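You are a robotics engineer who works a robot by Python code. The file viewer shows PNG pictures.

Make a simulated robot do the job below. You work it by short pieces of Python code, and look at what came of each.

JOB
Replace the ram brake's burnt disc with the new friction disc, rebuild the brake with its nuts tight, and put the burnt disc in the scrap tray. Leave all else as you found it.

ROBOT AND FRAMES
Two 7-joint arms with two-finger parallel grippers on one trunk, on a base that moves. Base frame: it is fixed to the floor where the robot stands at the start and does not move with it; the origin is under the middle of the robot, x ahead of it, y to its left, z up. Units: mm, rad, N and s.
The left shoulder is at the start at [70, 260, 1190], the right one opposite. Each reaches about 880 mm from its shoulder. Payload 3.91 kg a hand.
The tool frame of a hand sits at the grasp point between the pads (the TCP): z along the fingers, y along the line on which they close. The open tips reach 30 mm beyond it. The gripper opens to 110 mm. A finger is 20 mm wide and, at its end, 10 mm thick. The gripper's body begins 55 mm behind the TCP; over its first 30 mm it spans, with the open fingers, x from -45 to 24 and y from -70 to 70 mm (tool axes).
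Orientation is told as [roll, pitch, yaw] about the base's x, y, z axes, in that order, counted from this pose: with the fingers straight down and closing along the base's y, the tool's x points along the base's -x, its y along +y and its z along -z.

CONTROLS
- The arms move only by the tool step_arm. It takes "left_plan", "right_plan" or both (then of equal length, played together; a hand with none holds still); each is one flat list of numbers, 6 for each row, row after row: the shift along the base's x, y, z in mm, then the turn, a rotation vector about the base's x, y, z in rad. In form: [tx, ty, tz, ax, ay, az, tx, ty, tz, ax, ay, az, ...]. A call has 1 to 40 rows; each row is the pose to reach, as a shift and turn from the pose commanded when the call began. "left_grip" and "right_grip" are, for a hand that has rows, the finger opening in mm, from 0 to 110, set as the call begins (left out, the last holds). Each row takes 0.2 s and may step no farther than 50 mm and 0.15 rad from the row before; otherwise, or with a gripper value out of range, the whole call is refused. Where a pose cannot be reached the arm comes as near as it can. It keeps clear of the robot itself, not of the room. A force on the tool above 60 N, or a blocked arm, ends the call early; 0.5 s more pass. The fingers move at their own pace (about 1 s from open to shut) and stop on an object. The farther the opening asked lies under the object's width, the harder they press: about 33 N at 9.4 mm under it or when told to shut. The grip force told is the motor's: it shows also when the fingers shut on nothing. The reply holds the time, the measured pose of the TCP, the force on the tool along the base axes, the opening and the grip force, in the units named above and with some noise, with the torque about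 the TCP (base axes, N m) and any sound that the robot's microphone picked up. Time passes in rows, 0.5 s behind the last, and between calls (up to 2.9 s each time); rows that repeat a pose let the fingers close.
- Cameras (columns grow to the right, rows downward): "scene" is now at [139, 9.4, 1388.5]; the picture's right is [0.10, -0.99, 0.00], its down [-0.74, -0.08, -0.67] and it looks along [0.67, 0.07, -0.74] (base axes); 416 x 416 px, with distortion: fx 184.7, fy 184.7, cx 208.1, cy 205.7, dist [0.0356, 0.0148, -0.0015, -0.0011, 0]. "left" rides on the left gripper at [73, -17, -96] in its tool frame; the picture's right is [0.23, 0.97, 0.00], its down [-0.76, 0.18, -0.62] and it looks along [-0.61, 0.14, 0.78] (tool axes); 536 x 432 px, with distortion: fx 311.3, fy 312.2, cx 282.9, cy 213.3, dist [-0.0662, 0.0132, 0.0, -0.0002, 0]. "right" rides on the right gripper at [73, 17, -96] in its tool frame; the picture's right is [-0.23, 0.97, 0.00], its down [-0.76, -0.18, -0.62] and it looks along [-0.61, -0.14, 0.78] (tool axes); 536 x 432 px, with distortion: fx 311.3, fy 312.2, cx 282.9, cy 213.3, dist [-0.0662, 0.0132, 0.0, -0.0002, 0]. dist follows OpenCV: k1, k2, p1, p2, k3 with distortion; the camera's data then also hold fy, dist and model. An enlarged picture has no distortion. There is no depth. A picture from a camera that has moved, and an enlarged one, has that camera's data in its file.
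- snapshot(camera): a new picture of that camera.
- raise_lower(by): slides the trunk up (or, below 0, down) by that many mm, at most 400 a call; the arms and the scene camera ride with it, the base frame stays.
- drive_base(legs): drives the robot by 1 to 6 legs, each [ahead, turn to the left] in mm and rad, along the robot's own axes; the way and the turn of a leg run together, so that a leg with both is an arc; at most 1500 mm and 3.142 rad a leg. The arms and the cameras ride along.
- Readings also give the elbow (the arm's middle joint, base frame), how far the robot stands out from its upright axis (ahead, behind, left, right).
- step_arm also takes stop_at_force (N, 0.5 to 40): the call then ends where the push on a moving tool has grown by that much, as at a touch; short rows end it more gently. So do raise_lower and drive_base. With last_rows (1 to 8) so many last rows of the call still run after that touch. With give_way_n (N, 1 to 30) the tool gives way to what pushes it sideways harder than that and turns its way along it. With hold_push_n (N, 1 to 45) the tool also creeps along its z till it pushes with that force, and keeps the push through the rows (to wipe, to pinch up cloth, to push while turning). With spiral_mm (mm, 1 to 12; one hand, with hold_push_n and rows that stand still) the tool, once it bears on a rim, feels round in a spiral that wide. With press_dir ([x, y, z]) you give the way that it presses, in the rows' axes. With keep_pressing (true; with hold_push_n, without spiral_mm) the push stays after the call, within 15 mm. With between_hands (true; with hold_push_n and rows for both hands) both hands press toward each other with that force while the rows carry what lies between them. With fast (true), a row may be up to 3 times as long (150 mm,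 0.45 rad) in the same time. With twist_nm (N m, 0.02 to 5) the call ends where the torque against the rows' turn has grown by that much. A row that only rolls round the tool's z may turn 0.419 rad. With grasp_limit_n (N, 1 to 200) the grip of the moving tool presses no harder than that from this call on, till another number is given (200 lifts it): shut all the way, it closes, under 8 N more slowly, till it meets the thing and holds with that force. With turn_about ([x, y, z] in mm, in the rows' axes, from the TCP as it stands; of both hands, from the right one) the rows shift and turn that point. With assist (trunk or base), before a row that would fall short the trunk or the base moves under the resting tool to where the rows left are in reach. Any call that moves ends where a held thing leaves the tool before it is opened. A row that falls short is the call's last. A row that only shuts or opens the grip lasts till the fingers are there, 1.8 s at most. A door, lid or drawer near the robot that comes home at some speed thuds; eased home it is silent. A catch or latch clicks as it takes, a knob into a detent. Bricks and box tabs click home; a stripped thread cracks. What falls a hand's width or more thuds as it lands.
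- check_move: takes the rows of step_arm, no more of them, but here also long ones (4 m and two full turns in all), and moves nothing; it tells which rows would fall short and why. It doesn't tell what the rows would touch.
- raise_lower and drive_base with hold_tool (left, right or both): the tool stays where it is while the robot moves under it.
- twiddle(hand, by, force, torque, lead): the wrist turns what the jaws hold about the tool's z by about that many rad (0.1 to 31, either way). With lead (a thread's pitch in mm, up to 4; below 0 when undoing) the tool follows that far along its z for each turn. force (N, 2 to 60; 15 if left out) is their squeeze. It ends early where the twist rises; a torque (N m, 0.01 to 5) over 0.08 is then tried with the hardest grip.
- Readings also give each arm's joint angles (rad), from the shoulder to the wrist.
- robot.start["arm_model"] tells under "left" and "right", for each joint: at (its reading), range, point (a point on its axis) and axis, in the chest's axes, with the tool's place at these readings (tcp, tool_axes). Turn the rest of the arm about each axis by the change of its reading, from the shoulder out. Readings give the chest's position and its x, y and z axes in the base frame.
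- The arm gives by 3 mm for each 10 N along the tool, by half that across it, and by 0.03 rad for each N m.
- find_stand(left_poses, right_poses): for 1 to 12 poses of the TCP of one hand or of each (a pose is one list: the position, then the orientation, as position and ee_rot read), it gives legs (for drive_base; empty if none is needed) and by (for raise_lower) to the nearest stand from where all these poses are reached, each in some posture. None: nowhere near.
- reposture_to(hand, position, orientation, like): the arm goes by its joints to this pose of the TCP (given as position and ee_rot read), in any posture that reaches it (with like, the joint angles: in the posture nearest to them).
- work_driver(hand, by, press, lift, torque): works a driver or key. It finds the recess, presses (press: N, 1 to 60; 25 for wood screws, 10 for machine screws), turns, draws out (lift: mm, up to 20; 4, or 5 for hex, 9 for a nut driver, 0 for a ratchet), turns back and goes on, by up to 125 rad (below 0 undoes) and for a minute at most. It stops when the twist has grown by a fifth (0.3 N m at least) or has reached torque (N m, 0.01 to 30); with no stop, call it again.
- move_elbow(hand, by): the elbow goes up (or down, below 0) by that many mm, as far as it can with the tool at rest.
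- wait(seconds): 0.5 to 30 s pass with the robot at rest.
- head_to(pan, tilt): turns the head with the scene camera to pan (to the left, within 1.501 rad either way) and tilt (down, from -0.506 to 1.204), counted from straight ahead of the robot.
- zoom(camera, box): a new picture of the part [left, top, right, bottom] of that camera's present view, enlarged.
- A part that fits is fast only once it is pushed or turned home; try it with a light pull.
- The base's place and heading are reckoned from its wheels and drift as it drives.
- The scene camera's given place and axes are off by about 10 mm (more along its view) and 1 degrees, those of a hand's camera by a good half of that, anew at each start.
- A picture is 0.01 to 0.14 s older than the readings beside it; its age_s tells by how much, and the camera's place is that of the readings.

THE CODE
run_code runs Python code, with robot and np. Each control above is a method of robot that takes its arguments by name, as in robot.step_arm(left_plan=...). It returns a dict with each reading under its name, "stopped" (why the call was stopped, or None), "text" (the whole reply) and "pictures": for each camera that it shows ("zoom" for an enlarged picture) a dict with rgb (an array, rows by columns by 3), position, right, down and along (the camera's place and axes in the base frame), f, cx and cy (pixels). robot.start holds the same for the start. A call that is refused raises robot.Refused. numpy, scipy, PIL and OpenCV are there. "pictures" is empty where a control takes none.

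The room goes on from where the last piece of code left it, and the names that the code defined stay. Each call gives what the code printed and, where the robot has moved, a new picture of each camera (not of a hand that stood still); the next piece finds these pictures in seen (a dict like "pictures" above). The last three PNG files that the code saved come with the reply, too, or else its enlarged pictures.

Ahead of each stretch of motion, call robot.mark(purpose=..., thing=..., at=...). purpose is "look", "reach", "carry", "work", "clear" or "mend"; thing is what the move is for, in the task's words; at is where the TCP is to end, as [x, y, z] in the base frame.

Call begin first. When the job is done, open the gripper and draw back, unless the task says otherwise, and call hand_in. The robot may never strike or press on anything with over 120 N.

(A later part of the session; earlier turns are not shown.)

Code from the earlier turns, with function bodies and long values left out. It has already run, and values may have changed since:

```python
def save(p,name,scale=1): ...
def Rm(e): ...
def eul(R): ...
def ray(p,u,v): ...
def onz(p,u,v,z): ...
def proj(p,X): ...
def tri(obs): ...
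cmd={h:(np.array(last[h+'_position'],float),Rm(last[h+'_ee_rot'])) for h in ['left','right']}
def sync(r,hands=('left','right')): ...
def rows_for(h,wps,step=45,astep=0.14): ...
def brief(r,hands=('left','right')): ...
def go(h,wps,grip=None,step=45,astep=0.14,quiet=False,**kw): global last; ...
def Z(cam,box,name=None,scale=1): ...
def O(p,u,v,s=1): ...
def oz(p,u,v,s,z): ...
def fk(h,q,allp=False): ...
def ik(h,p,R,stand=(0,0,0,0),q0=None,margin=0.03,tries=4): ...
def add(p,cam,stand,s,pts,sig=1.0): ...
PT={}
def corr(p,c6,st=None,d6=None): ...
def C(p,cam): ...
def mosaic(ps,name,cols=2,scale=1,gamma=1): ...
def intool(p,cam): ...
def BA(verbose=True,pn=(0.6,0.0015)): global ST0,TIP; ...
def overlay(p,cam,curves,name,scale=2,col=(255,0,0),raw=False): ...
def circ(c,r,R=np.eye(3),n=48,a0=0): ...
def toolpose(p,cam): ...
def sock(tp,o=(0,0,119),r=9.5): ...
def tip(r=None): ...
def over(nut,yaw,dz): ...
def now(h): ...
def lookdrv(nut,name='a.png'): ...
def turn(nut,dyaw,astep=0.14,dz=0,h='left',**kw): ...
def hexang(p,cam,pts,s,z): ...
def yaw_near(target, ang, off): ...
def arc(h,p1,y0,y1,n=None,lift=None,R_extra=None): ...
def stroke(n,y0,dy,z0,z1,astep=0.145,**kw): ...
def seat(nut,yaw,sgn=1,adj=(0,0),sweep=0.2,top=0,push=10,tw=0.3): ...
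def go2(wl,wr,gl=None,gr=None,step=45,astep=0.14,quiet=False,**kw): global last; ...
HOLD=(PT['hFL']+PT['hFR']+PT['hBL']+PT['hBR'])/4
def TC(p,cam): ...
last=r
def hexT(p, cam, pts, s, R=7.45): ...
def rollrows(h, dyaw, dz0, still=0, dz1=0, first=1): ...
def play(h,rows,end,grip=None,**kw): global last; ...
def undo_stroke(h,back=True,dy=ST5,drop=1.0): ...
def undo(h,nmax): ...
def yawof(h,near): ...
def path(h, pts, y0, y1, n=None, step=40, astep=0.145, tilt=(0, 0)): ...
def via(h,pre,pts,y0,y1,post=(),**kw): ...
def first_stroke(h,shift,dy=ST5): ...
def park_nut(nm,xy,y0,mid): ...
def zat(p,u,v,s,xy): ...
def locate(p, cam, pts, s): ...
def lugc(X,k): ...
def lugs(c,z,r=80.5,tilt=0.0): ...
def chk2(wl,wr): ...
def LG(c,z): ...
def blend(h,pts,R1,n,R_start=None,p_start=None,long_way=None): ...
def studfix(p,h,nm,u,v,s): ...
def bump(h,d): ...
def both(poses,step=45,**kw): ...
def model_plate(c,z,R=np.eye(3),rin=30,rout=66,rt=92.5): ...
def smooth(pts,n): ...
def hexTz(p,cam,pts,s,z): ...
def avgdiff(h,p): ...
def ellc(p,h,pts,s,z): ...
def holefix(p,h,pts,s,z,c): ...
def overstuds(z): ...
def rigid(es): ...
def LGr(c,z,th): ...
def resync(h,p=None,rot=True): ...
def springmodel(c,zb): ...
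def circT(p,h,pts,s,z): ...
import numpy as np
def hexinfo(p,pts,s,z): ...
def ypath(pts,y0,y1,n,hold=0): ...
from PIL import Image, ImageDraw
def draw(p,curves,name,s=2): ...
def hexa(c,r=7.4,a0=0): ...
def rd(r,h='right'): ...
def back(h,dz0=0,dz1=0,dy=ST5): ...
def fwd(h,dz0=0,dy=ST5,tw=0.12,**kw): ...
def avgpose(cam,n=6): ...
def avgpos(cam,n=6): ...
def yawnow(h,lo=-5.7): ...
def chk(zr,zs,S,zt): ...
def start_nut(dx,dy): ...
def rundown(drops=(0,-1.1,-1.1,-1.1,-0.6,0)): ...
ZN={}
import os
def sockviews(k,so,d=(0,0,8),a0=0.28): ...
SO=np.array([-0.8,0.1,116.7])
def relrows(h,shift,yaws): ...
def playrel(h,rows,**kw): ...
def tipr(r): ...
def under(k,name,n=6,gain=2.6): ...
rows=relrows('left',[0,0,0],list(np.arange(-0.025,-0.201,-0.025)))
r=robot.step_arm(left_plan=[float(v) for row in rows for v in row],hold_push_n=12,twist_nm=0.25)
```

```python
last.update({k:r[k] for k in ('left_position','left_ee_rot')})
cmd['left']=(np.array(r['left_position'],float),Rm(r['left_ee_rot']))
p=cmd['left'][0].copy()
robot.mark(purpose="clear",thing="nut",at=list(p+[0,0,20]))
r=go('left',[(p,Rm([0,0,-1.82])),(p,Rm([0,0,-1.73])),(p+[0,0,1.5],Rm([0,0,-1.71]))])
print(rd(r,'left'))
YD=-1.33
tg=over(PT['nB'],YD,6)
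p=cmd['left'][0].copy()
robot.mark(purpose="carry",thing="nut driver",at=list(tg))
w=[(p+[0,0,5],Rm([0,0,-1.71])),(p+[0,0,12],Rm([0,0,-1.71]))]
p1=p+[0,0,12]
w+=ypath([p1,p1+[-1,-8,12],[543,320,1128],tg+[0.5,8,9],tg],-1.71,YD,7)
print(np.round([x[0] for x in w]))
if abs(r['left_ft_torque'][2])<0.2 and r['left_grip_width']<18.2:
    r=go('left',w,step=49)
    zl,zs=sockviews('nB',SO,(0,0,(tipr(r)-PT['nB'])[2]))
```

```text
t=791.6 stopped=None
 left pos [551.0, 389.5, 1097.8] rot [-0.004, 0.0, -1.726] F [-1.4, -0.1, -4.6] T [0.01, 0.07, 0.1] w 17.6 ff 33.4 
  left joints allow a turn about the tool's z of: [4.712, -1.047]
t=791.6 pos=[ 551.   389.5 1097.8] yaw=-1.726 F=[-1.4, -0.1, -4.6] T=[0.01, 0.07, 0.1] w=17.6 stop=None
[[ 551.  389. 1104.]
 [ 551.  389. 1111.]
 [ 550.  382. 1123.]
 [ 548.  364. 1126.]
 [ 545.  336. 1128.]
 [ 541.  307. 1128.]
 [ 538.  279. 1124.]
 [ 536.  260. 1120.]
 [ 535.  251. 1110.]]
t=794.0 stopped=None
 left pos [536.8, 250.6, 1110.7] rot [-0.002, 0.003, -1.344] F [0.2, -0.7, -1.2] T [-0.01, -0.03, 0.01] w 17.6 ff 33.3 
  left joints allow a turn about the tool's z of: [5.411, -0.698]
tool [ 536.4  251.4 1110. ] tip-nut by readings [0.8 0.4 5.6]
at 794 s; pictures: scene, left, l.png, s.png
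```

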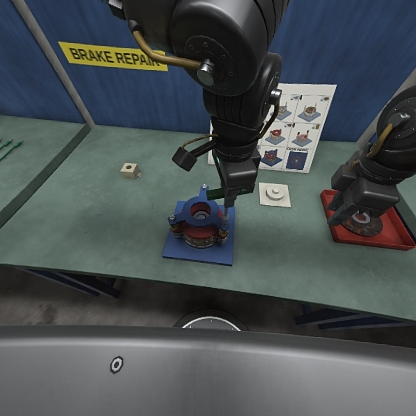

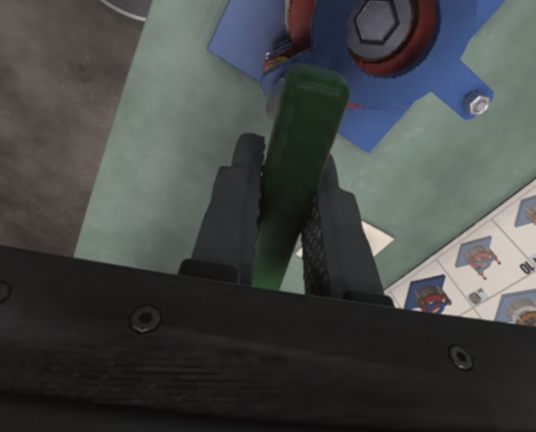

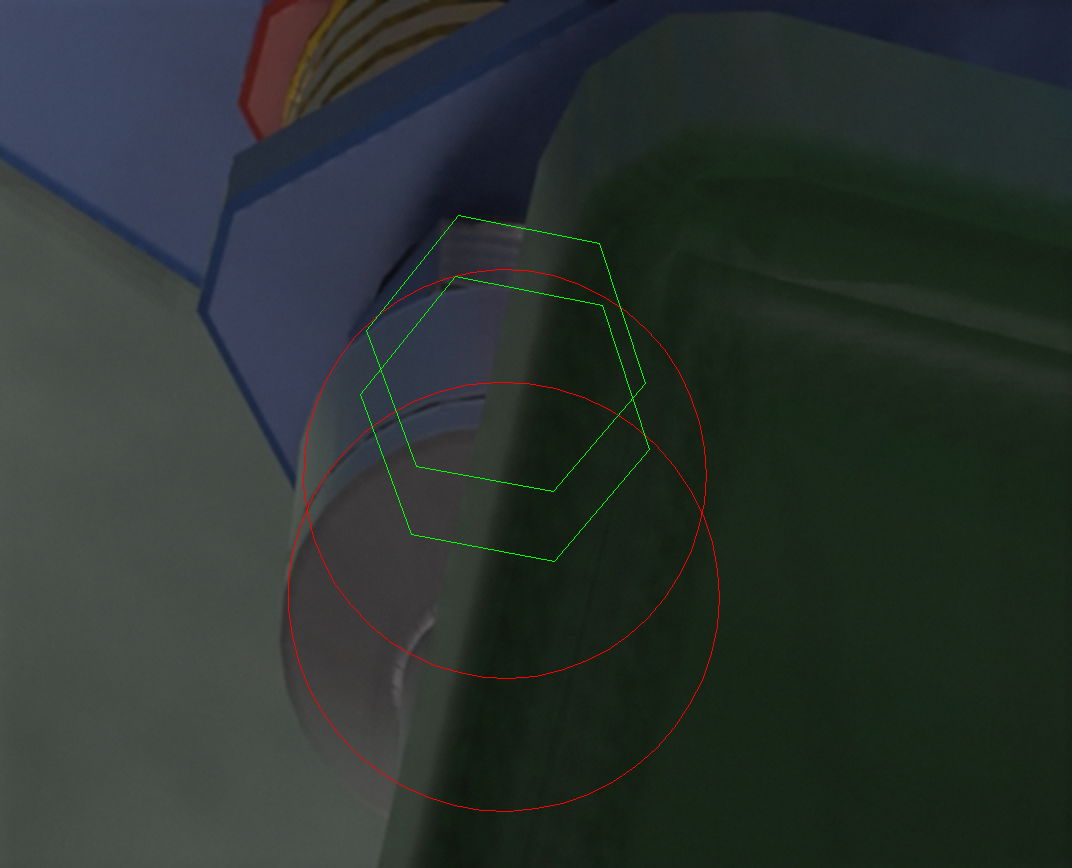

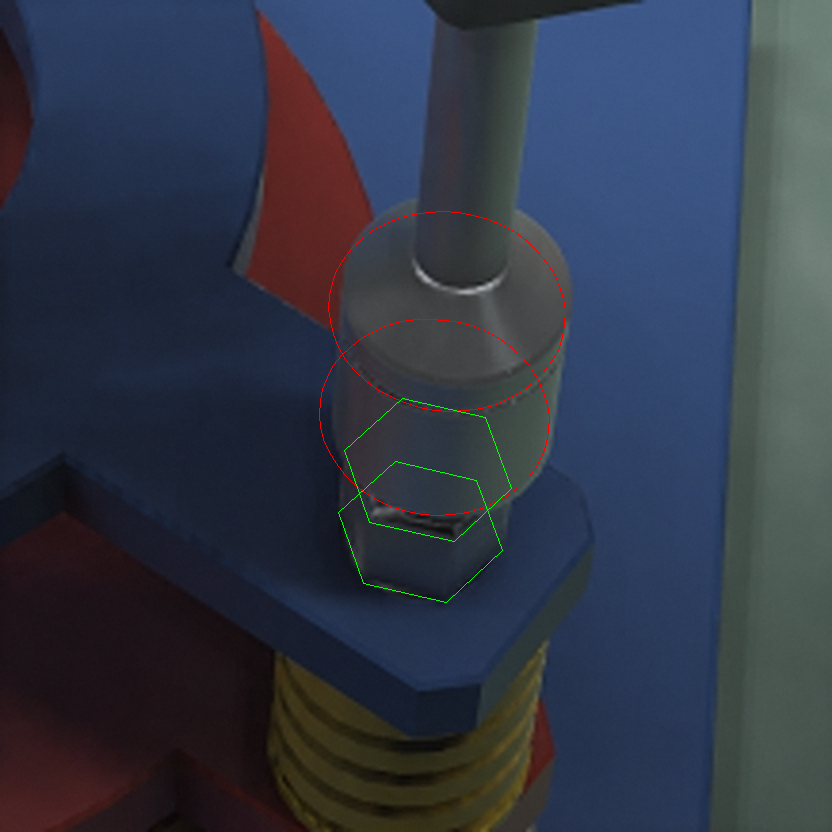

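```python
SO=np.array([-1.7,-0.15,116.7])
def down(k,dx,dy):
    p=cmd['left'][0].copy()+[dx,dy,0]
    z0=PT[k][2]+SO[2]
    robot.mark(purpose="work",thing="nut",at=[p[0],p[1],z0-8])
    r=go('left',[([p[0],p[1],z0+2],None,5),([p[0],p[1],z0-13],None,2.5)],stop_at_force=6)
    d=tipr(r)-PT[k]; print('tip',d)
    sockviews(k,SO,(0,0,d[2]))
    return r
r=down('nB',-0.5,0.3)
```

```text
t=795.3 stopped=stopped in row 4 (left hand): the force on the tool changed by as much as was asked; the commanded pose now lies on the row's line, as far along as the tool got
 left pos [535.3, 251.1, 1106.2] rot [-0.002, 0.003, -1.344] F [0.1, 0.2, 0.5] T [0.0, -0.07, 0.01] w 17.6 ff 33.4 
  left joints allow a turn about the tool's z of: [5.411, -0.698] | stopped in row 4 (left hand): the force on the tool changed by as much as was asked; the commanded pose now lies on the row's line, as far along as the tool got
tip [-0.35 -0.73  1.78]
tool [ 534.7  250.3 1104.6] tip-nut by readings [-0.7 -1.7  0.2]
at 795 s; pictures: scene, left, l.png, s.png
```

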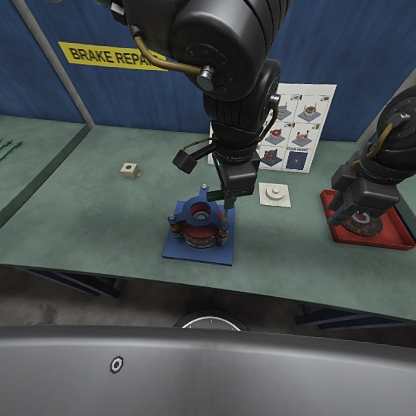

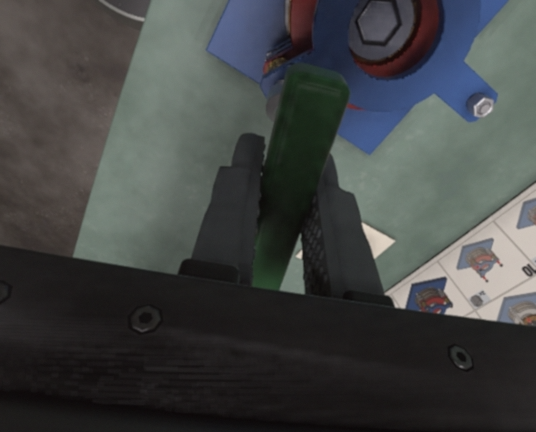

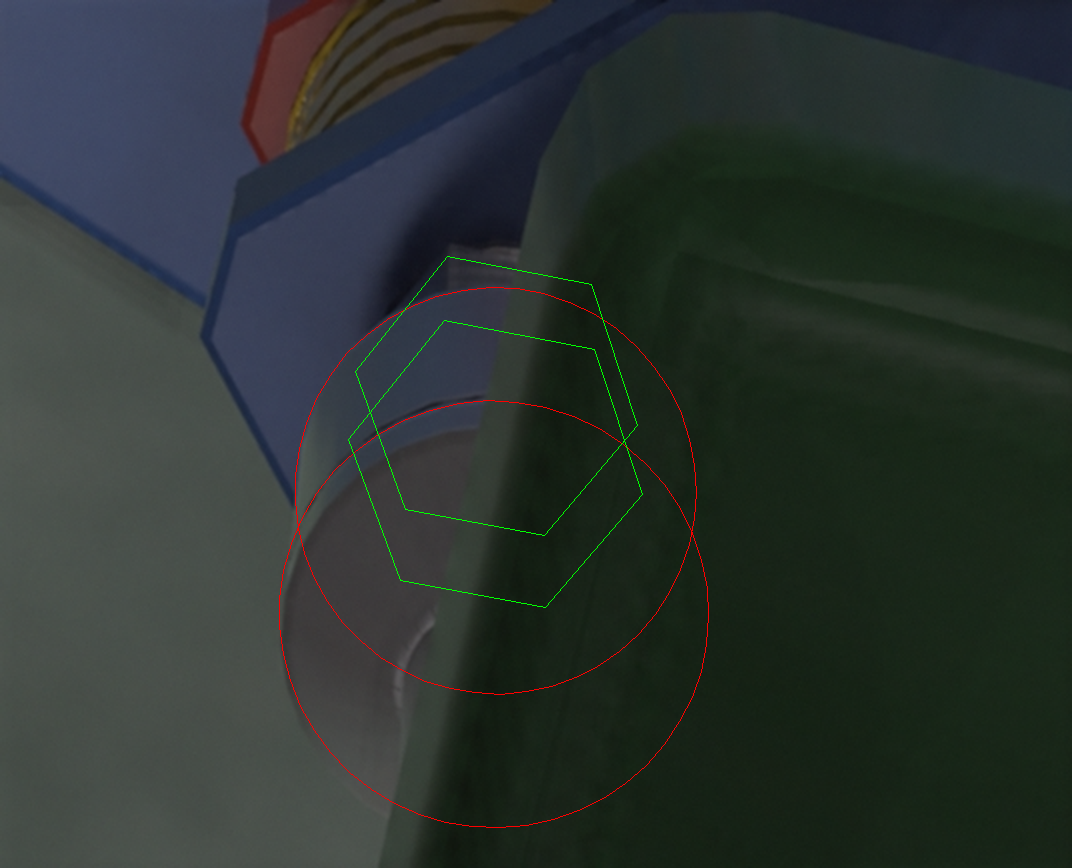

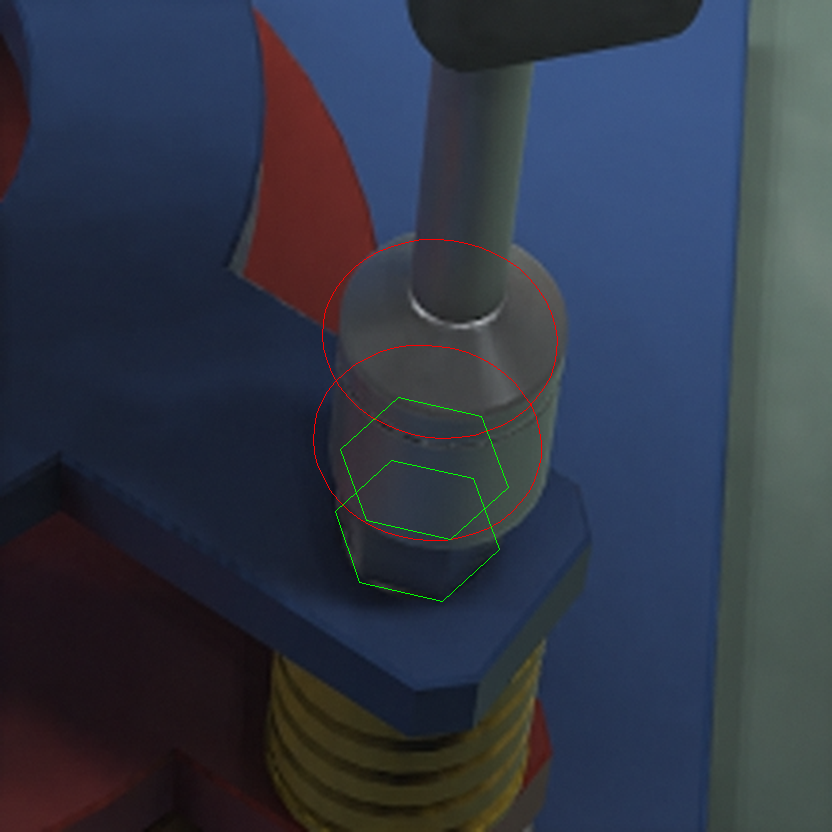

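```python
def tighten(k,dx,dy,tot=0.54,tw=0.88):
    yaws=[0,0,-0.005,-0.015]+list(np.arange(-0.04,-tot-1e-6,-0.03))
    rows=relrows('left',[dx,dy,0],yaws)
    r=robot.step_arm(left_plan=[float(v) for row in rows for v in row],hold_push_n=11,twist_nm=tw)
    print(len(rows),rd(r,'left'),r['left_finger_force']); print('tip',tipr(r)-PT[k])
    return r
r=tighten('nB',0.0,1.0)
z=under('nB','a.png')
```

```text
21 t=803.4 pos=[ 536.   251.1 1103.4] yaw=-1.811 F=[-1.7, 0.1, 1.2] T=[0.06, 0.08, 0.52] w=18.9 stop=stopped in row 21 (left hand): the torque grew by the amount asked; the commanded pose is now the measured one 33.4
tip [ 0.18 -1.14 -1.02]
0.28 [[208.0, 478.0], [348.0, 510.0], [443.0, 422.0]]
0.0 [[183.0, 451.0], [308.0, 515.0], [429.0, 454.0]]
-0.2 [[171.0, 428.0], [280.0, 512.0], [414.0, 474.0]]
at 803 s; pictures: scene, left, a.png
```

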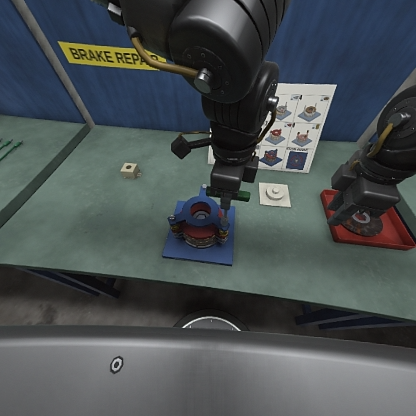

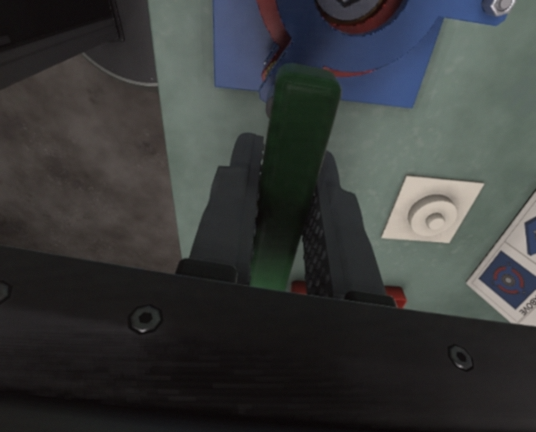

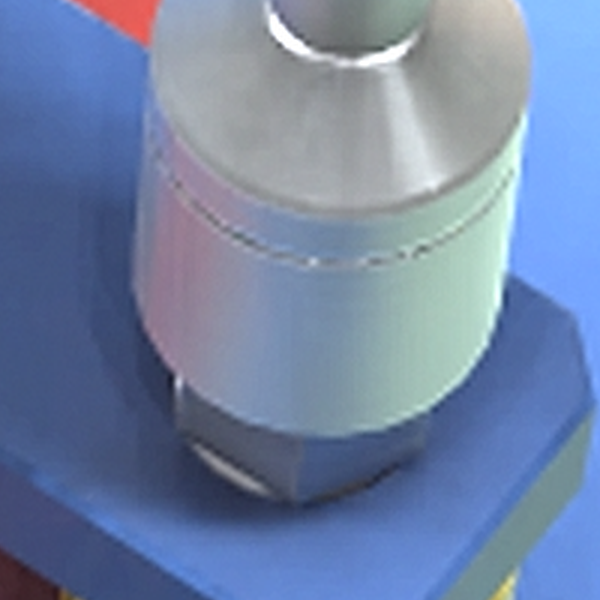

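```python
cmd['left']=(np.array(r['left_position'],float),Rm(r['left_ee_rot']))
p=cmd['left'][0].copy()
YD=-1.30
tg=over(PT['nC'],YD,6.5)+[0,0.5,0]
robot.mark(purpose="carry",thing="nut driver",at=list(tg))
w=[(p,Rm([0,0,-1.75])),(p+[0,0,0.5],Rm([0,0,-1.71])),(p+[0,0,4],Rm([0,0,-1.71])),(p+[0,0,11],Rm([0,0,-1.71]))]
p1=p+[0,0,11]
w+=ypath([p1,p1+[7,3,10],[600,280,1129],tg+[-7,-3,9],tg],-1.71,YD,7)
print(np.round([x[0] for x in w]))
r=go('left',w,step=49)
zl,zs=sockviews('nC',SO,(0,0,(tipr(r)-PT['nC'])[2]))
```

```text
[[ 536.  251. 1103.]
 [ 536.  251. 1104.]
 [ 536.  251. 1107.]
 [ 536.  251. 1114.]
 [ 543.  254. 1124.]
 [ 560.  262. 1127.]
 [ 586.  273. 1129.]
 [ 612.  286. 1129.]
 [ 637.  298. 1125.]
 [ 654.  306. 1120.]
 [ 662.  309. 1111.]]
t=806.1 stopped=None
 left pos [660.6, 310.1, 1108.5] rot [0.004, -0.002, -1.319] F [-0.5, -0.3, -0.6] T [-0.01, -0.02, 0.01] w 17.5 ff 32.9 
  left joints allow a turn about the tool's z of: [5.061, -1.222]
tool [ 662.7  309.4 1109.2] tip-nut by readings [1.3 0.4 4.8]
at 806 s; pictures: scene, left, l.png, s.png
```

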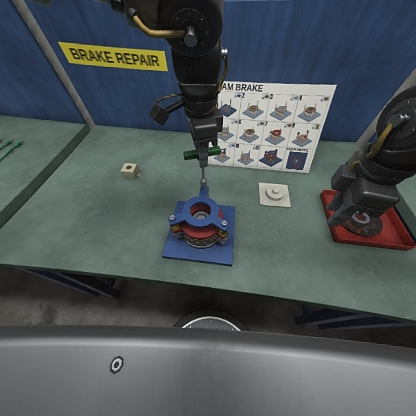

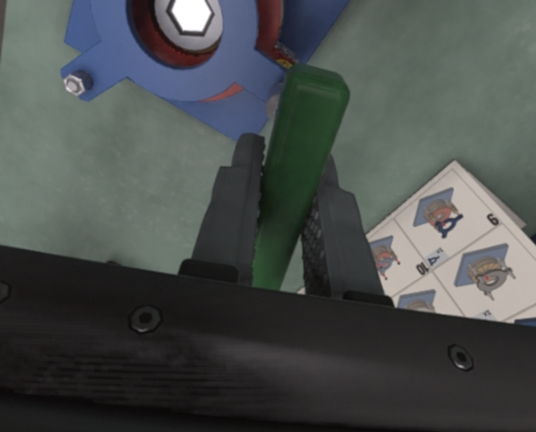

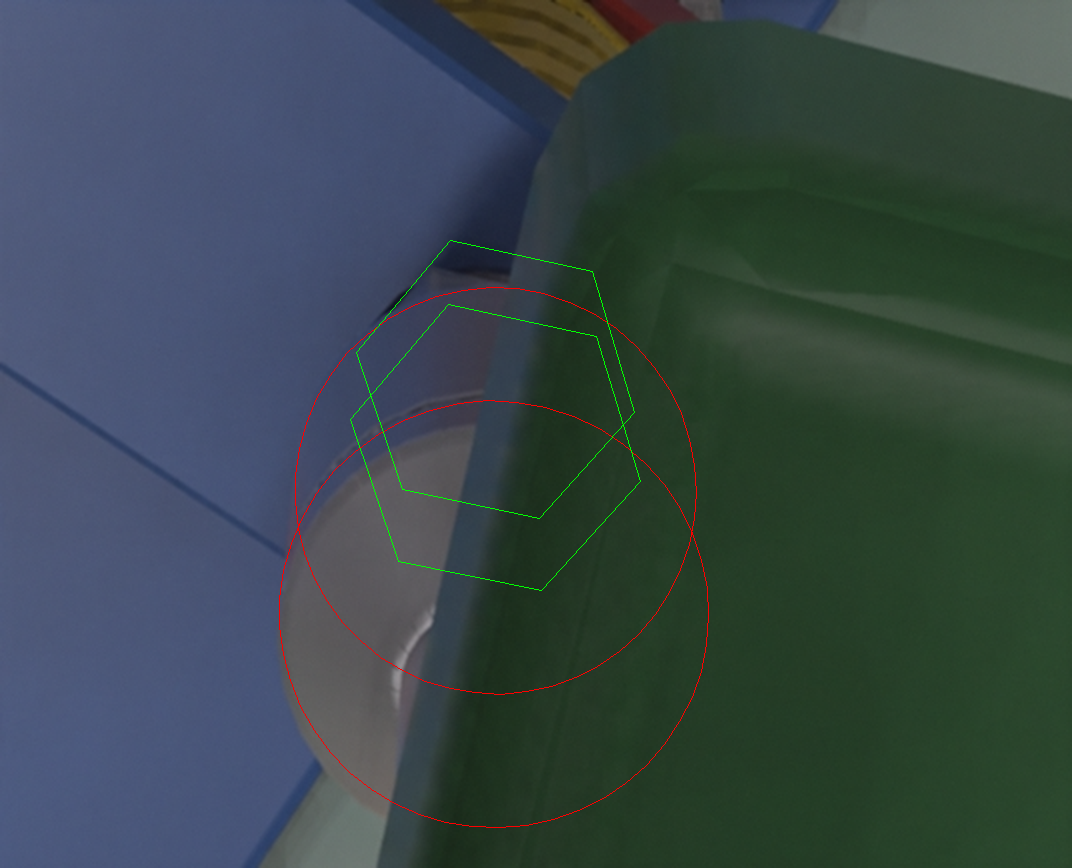

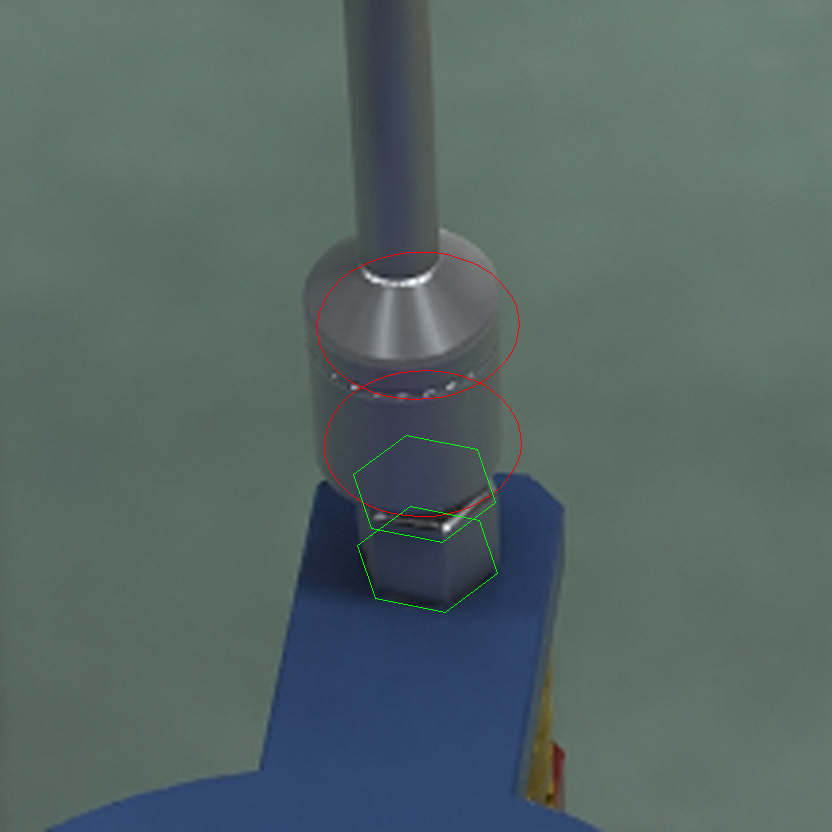

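```python
r=down('nC',0.2,-1.6)
```

```text
t=807.8 stopped=None
 left pos [661.7, 307.9, 1093.1] rot [0.004, -0.003, -1.32] F [-0.2, -0.5, 0.7] T [-0.04, -0.04, -0.04] w 17.5 ff 33.2 
  left joints allow a turn about the tool's z of: [5.061, -1.222]
tip [  0.33  -0.96 -11.23]
tool [ 662.1  307.7 1092.9] tip-nut by readings [  0.7  -1.1 -11.5]
at 808 s; pictures: scene, left, l.png, s.png
```

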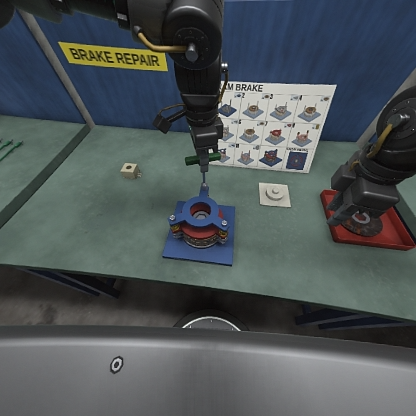

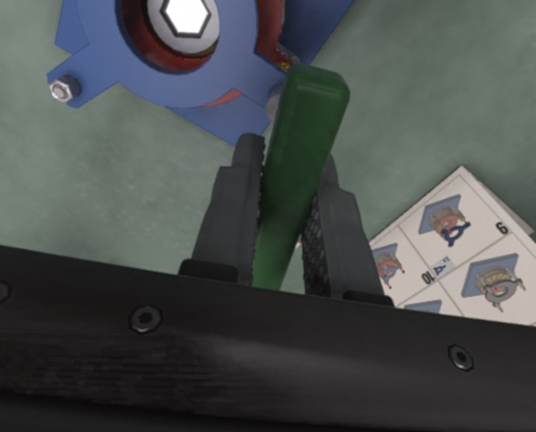

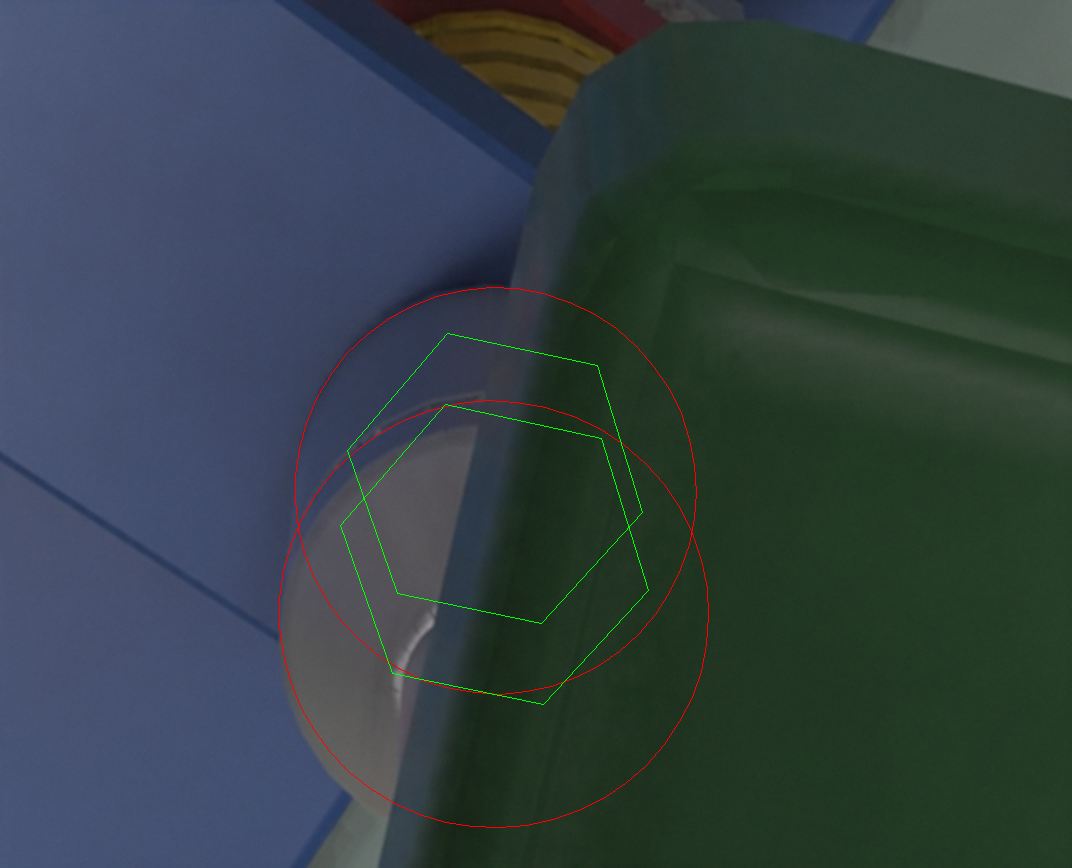

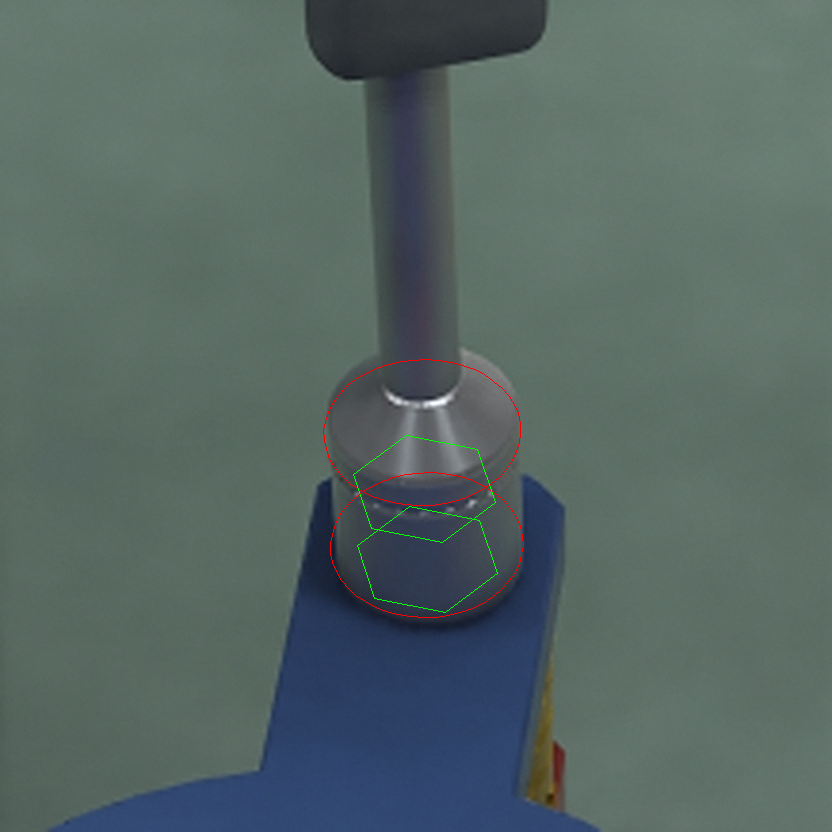

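```python
rows=relrows('left',[0,0,0],list(np.arange(-0.04,-0.30,-0.05))+list(np.arange(-0.33,-0.601,-0.03)))
r=robot.step_arm(left_plan=[float(v) for row in rows for v in row],twist_nm=0.88)
print(len(rows),rd(r,'left'),r['left_finger_force']); print('tip',tipr(r)-PT['nC'])
```

```text
16 t=813.1 pos=[ 662.9  308.5 1093.3] yaw=-1.787 F=[-0.6, -0.5, -0.3] T=[0.01, 0.08, 0.5] w=18.4 stop=stopped in row 15 (left hand): the torque grew by the amount asked; the commanded pose is now the measured one 33.0
tip [  0.14   0.17 -11.04]
at 813 s; pictures: scene, left
```

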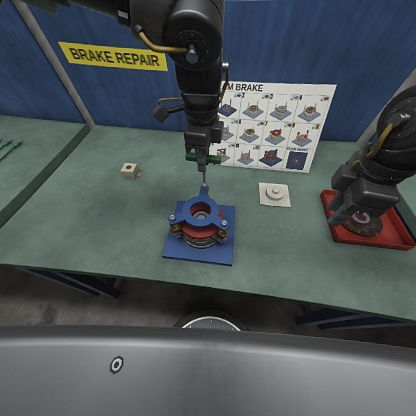

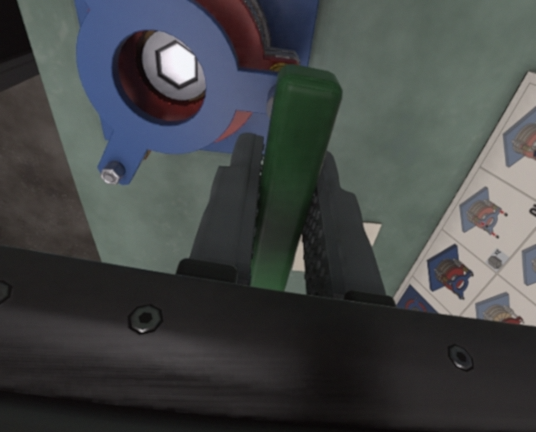

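```python
cmd['left']=(np.array(r['left_position'],float),Rm(r['left_ee_rot']))
p=cmd['left'][0].copy()
tg=over(HOLD,-1.671,9)
robot.mark(purpose="carry",thing="nut driver",at=list(tg))
Rz=Rm([0,0,-1.69])
w=[(p,Rm([0,0,-1.73])),(p+[0,0,0.5],Rz),(p+[0,0,4],Rz),(p+[0,0,10],Rz),(p+[0,0,19],Rz)]
p1=p+[0,0,19]
w+=ypath([p1,p1+[6,10,14],[720,405,1125],[810,560,1075],tg+[-3,-5,20],tg],-1.69,-1.671,13)
print(np.round([x[0] for x in w]))
r=go('left',w,step=49)
lookdrv(HOLD,'b.png')
ims=[]
for k in ('nA','nB','nC'):
    uv=np.array(proj(C(seen['scene'],'scene'),PT[k]-[0,0,3])).ravel()
    b=[int(round(uv[0]))-6,int(round(uv[1]))-6,int(round(uv[0]))+6,int(round(uv[1]))+6]
    ZN[k]=Z('scene',b)
    pz=C(ZN[k],'scene')
    draw(pz,[(hexa([PT[k][0],PT[k][1],985.3],r=7.5,a0=-0.07),(255,0,0))],k+'.png',s=1)
    ims.append(np.array(Image.open(k+'.png').convert('RGB'))); os.remove(k+'.png')
Image.fromarray(np.concatenate(ims,1)).save('a.png')
```

```text
[[ 663.  308. 1093.]
 [ 663.  308. 1094.]
 [ 663.  308. 1097.]
 [ 663.  308. 1103.]
 [ 663.  308. 1112.]
 [ 668.  317. 1126.]
 [ 678.  333. 1126.]
 [ 693.  359. 1126.]
 [ 712.  391. 1125.]
 [ 731.  424. 1124.]
 [ 751.  458. 1117.]
 [ 771.  493. 1105.]
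 [ 790.  526. 1091.]
 [ 808.  556. 1077.]
 [ 825.  585. 1062.]
 [ 838.  608. 1046.]
 [ 844.  618. 1030.]
 [ 846.  621. 1014.]]
t=817.2 stopped=None
 left pos [845.1, 621.2, 1012.7] rot [0.002, 0.0, -1.686] F [-0.3, 0.4, -1.4] T [0.02, 0.03, 0.01] w 17.6 ff 32.9 
  left joints allow a turn about the tool's z of: [3.491, -2.793]
cam tip [-0.39  0.31  6.62]
at 817 s; pictures: scene, left, b.png, a.png
```

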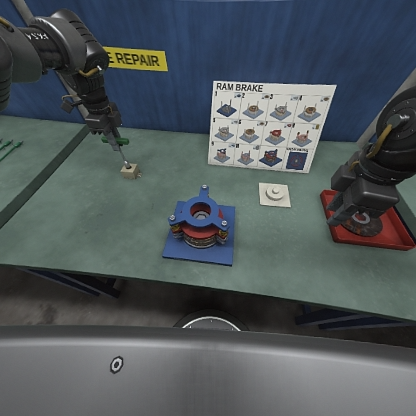

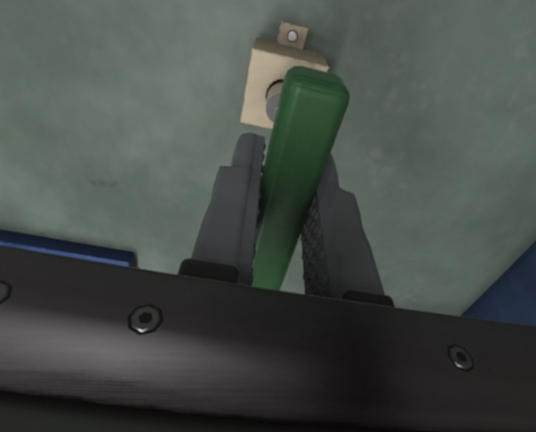

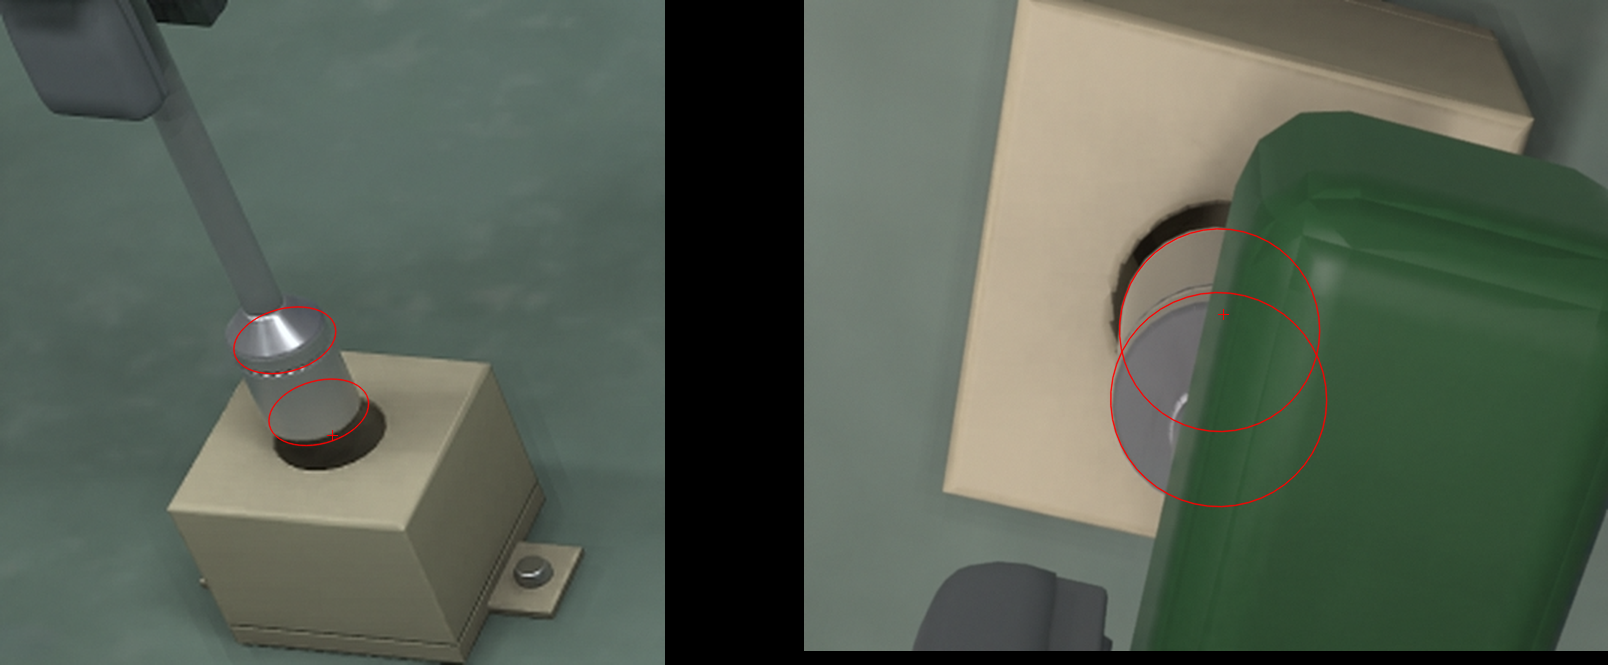

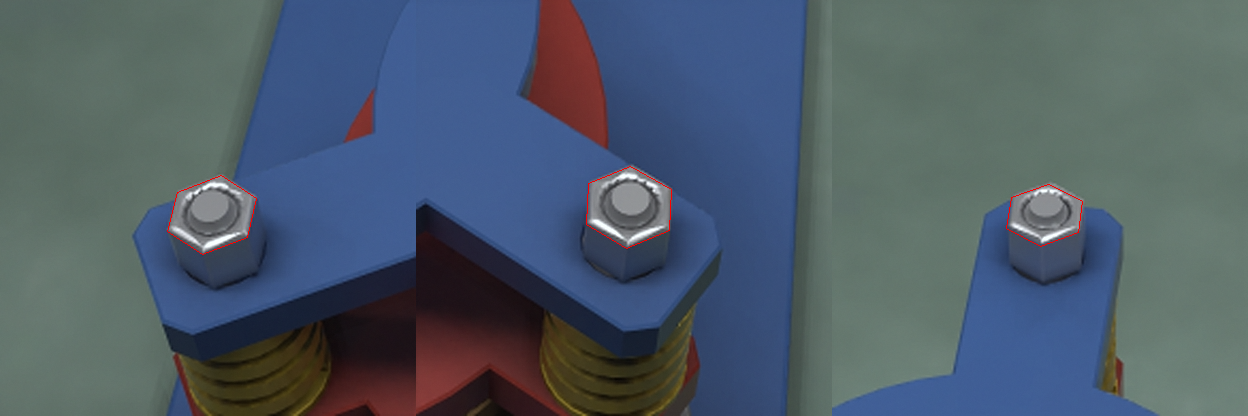

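```python
p=cmd['left'][0].copy()+[0.2,-0.7,0]
robot.mark(purpose="carry",thing="nut driver",at=[p[0],p[1],972])
r=go('left',[([p[0],p[1],1001],None,3.3),([p[0],p[1],979],None,5),([p[0],p[1],968],None,2.5)],stop_at_force=4)
print(tipr(r))
```

```text
t=820.7 stopped=stopped in row 15 (left hand): the force on the tool changed by as much as was asked; the commanded pose now lies on the row's line, as far along as the tool got
 left pos [846.4, 620.7, 973.0] rot [0.002, 0.002, -1.685] F [0.4, 0.7, -1.1] T [0.05, -0.04, -0.01] w 17.6 ff 33.1 
  left joints allow a turn about the tool's z of: [3.665, -2.793] | stopped in row 15 (left hand): the force on the tool changed by as much as was asked; the commanded pose now lies on the row's line, as far along as the tool got
[846.32 619.23 856.3 ]
at 821 s; pictures: scene, left
```

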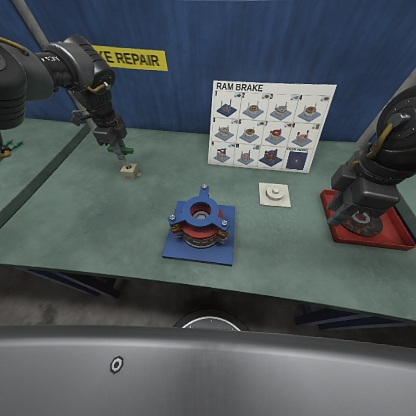

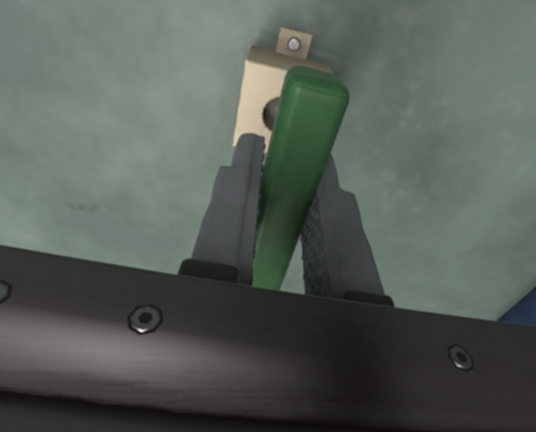

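```python
p=cmd['left'][0].copy()
robot.mark(purpose="clear",thing="nut driver",at=[700,640,1100])
r=robot.step_arm(left_plan=[0]*6,left_grip=45)
P=smooth([p,p+[0,0,25],p+[-4,0,58],[790,628,1080],[700,640,1100]],8)
print(np.round(P))
r=go('left',[(np.array(x),None) for x in P],step=49)
z1=Z('scene',[160,178,240,258],'a.png',2)
z2=Z('scene',[315,175,415,275],'b.png',2)
z3=Z('scene',[90,125,160,195],'c.png',2)
```

```text
[[ 846.  621.  989.]
 [ 845.  621. 1016.]
 [ 836.  621. 1045.]
 [ 807.  626. 1071.]
 [ 775.  630. 1086.]
 [ 744.  634. 1095.]
 [ 717.  638. 1099.]
 [ 700.  640. 1100.]]
t=823.6 stopped=None
 left pos [700.2, 640.3, 1100.0] rot [0.004, 0.002, -1.685] F [0.3, -0.9, 0.8] T [0.0, -0.01, -0.02] w 44.3 ff 0.1 
  left joints allow a turn about the tool's z of: [3.84, -2.269]
at 824 s; pictures: scene, left, a.png, b.png, c.png
```

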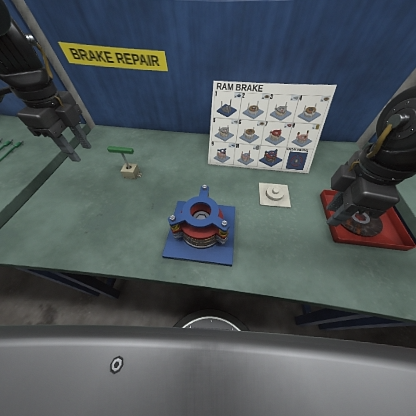

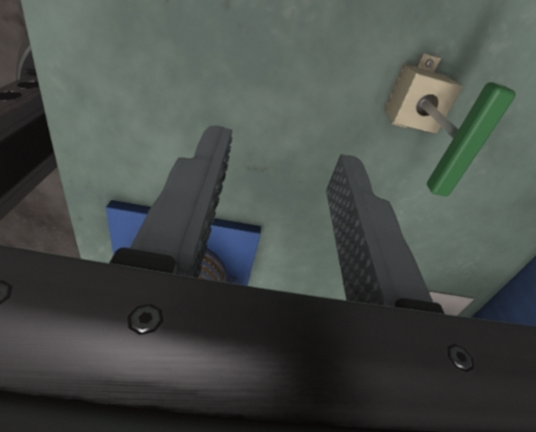

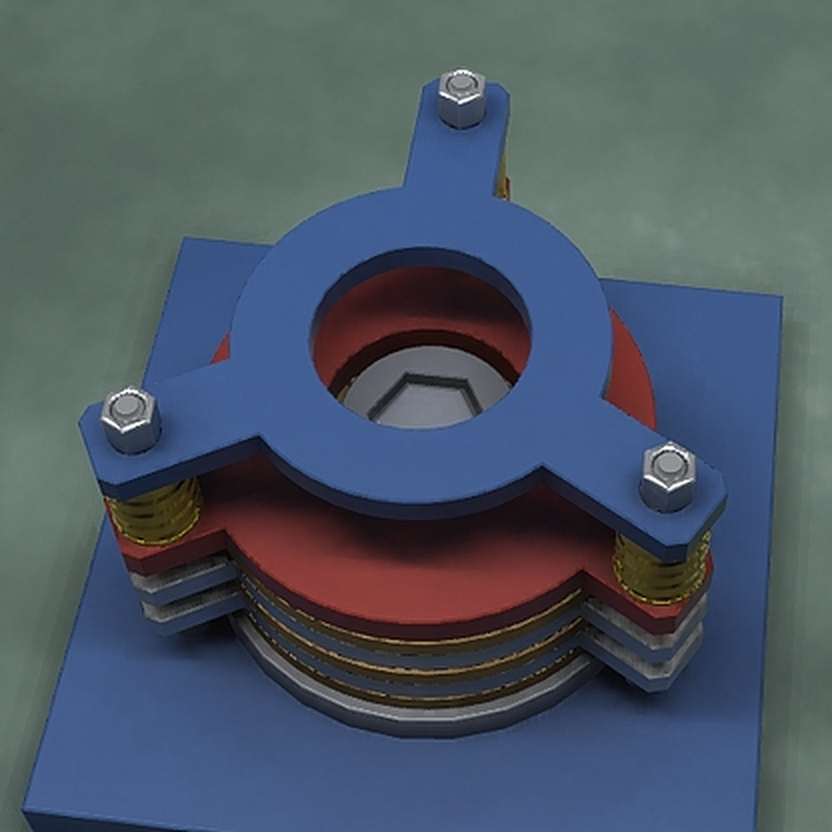

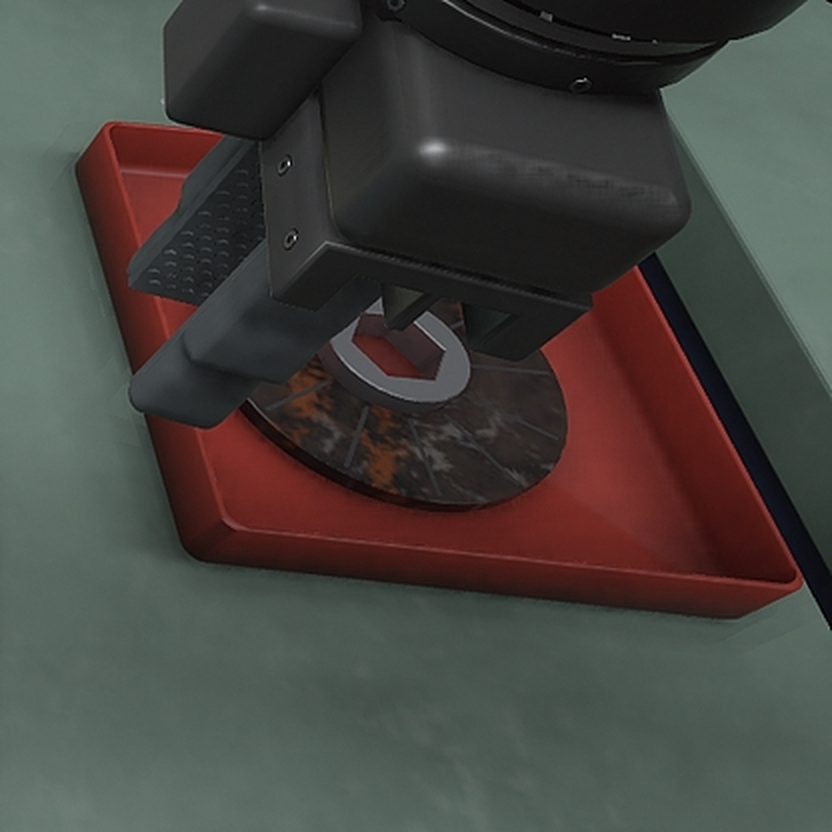

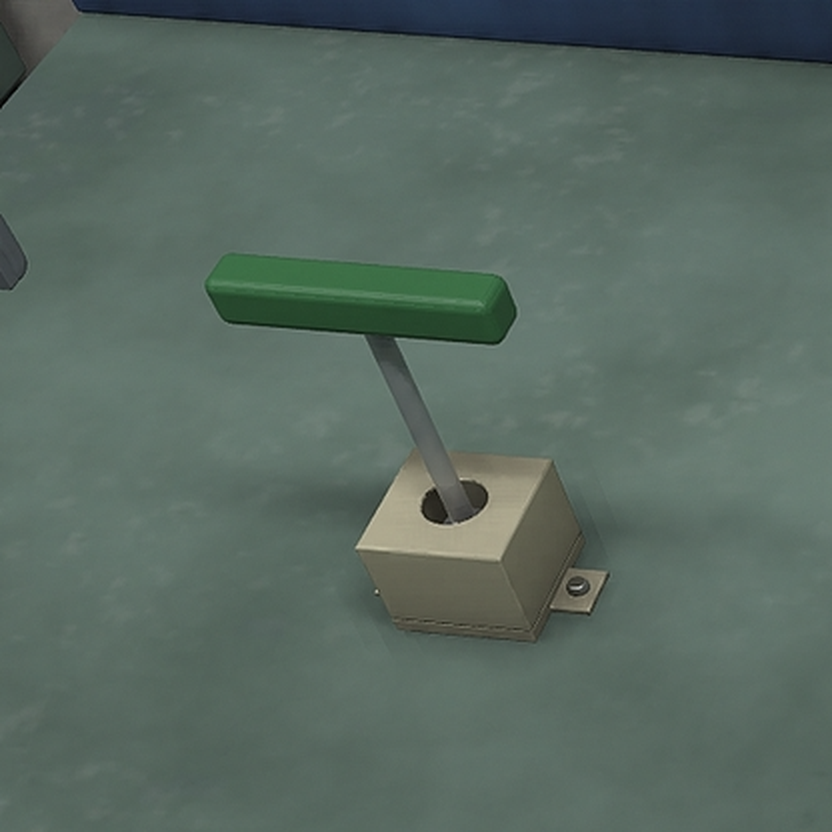

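Request:
hand_in()

```text
Handed in.
```

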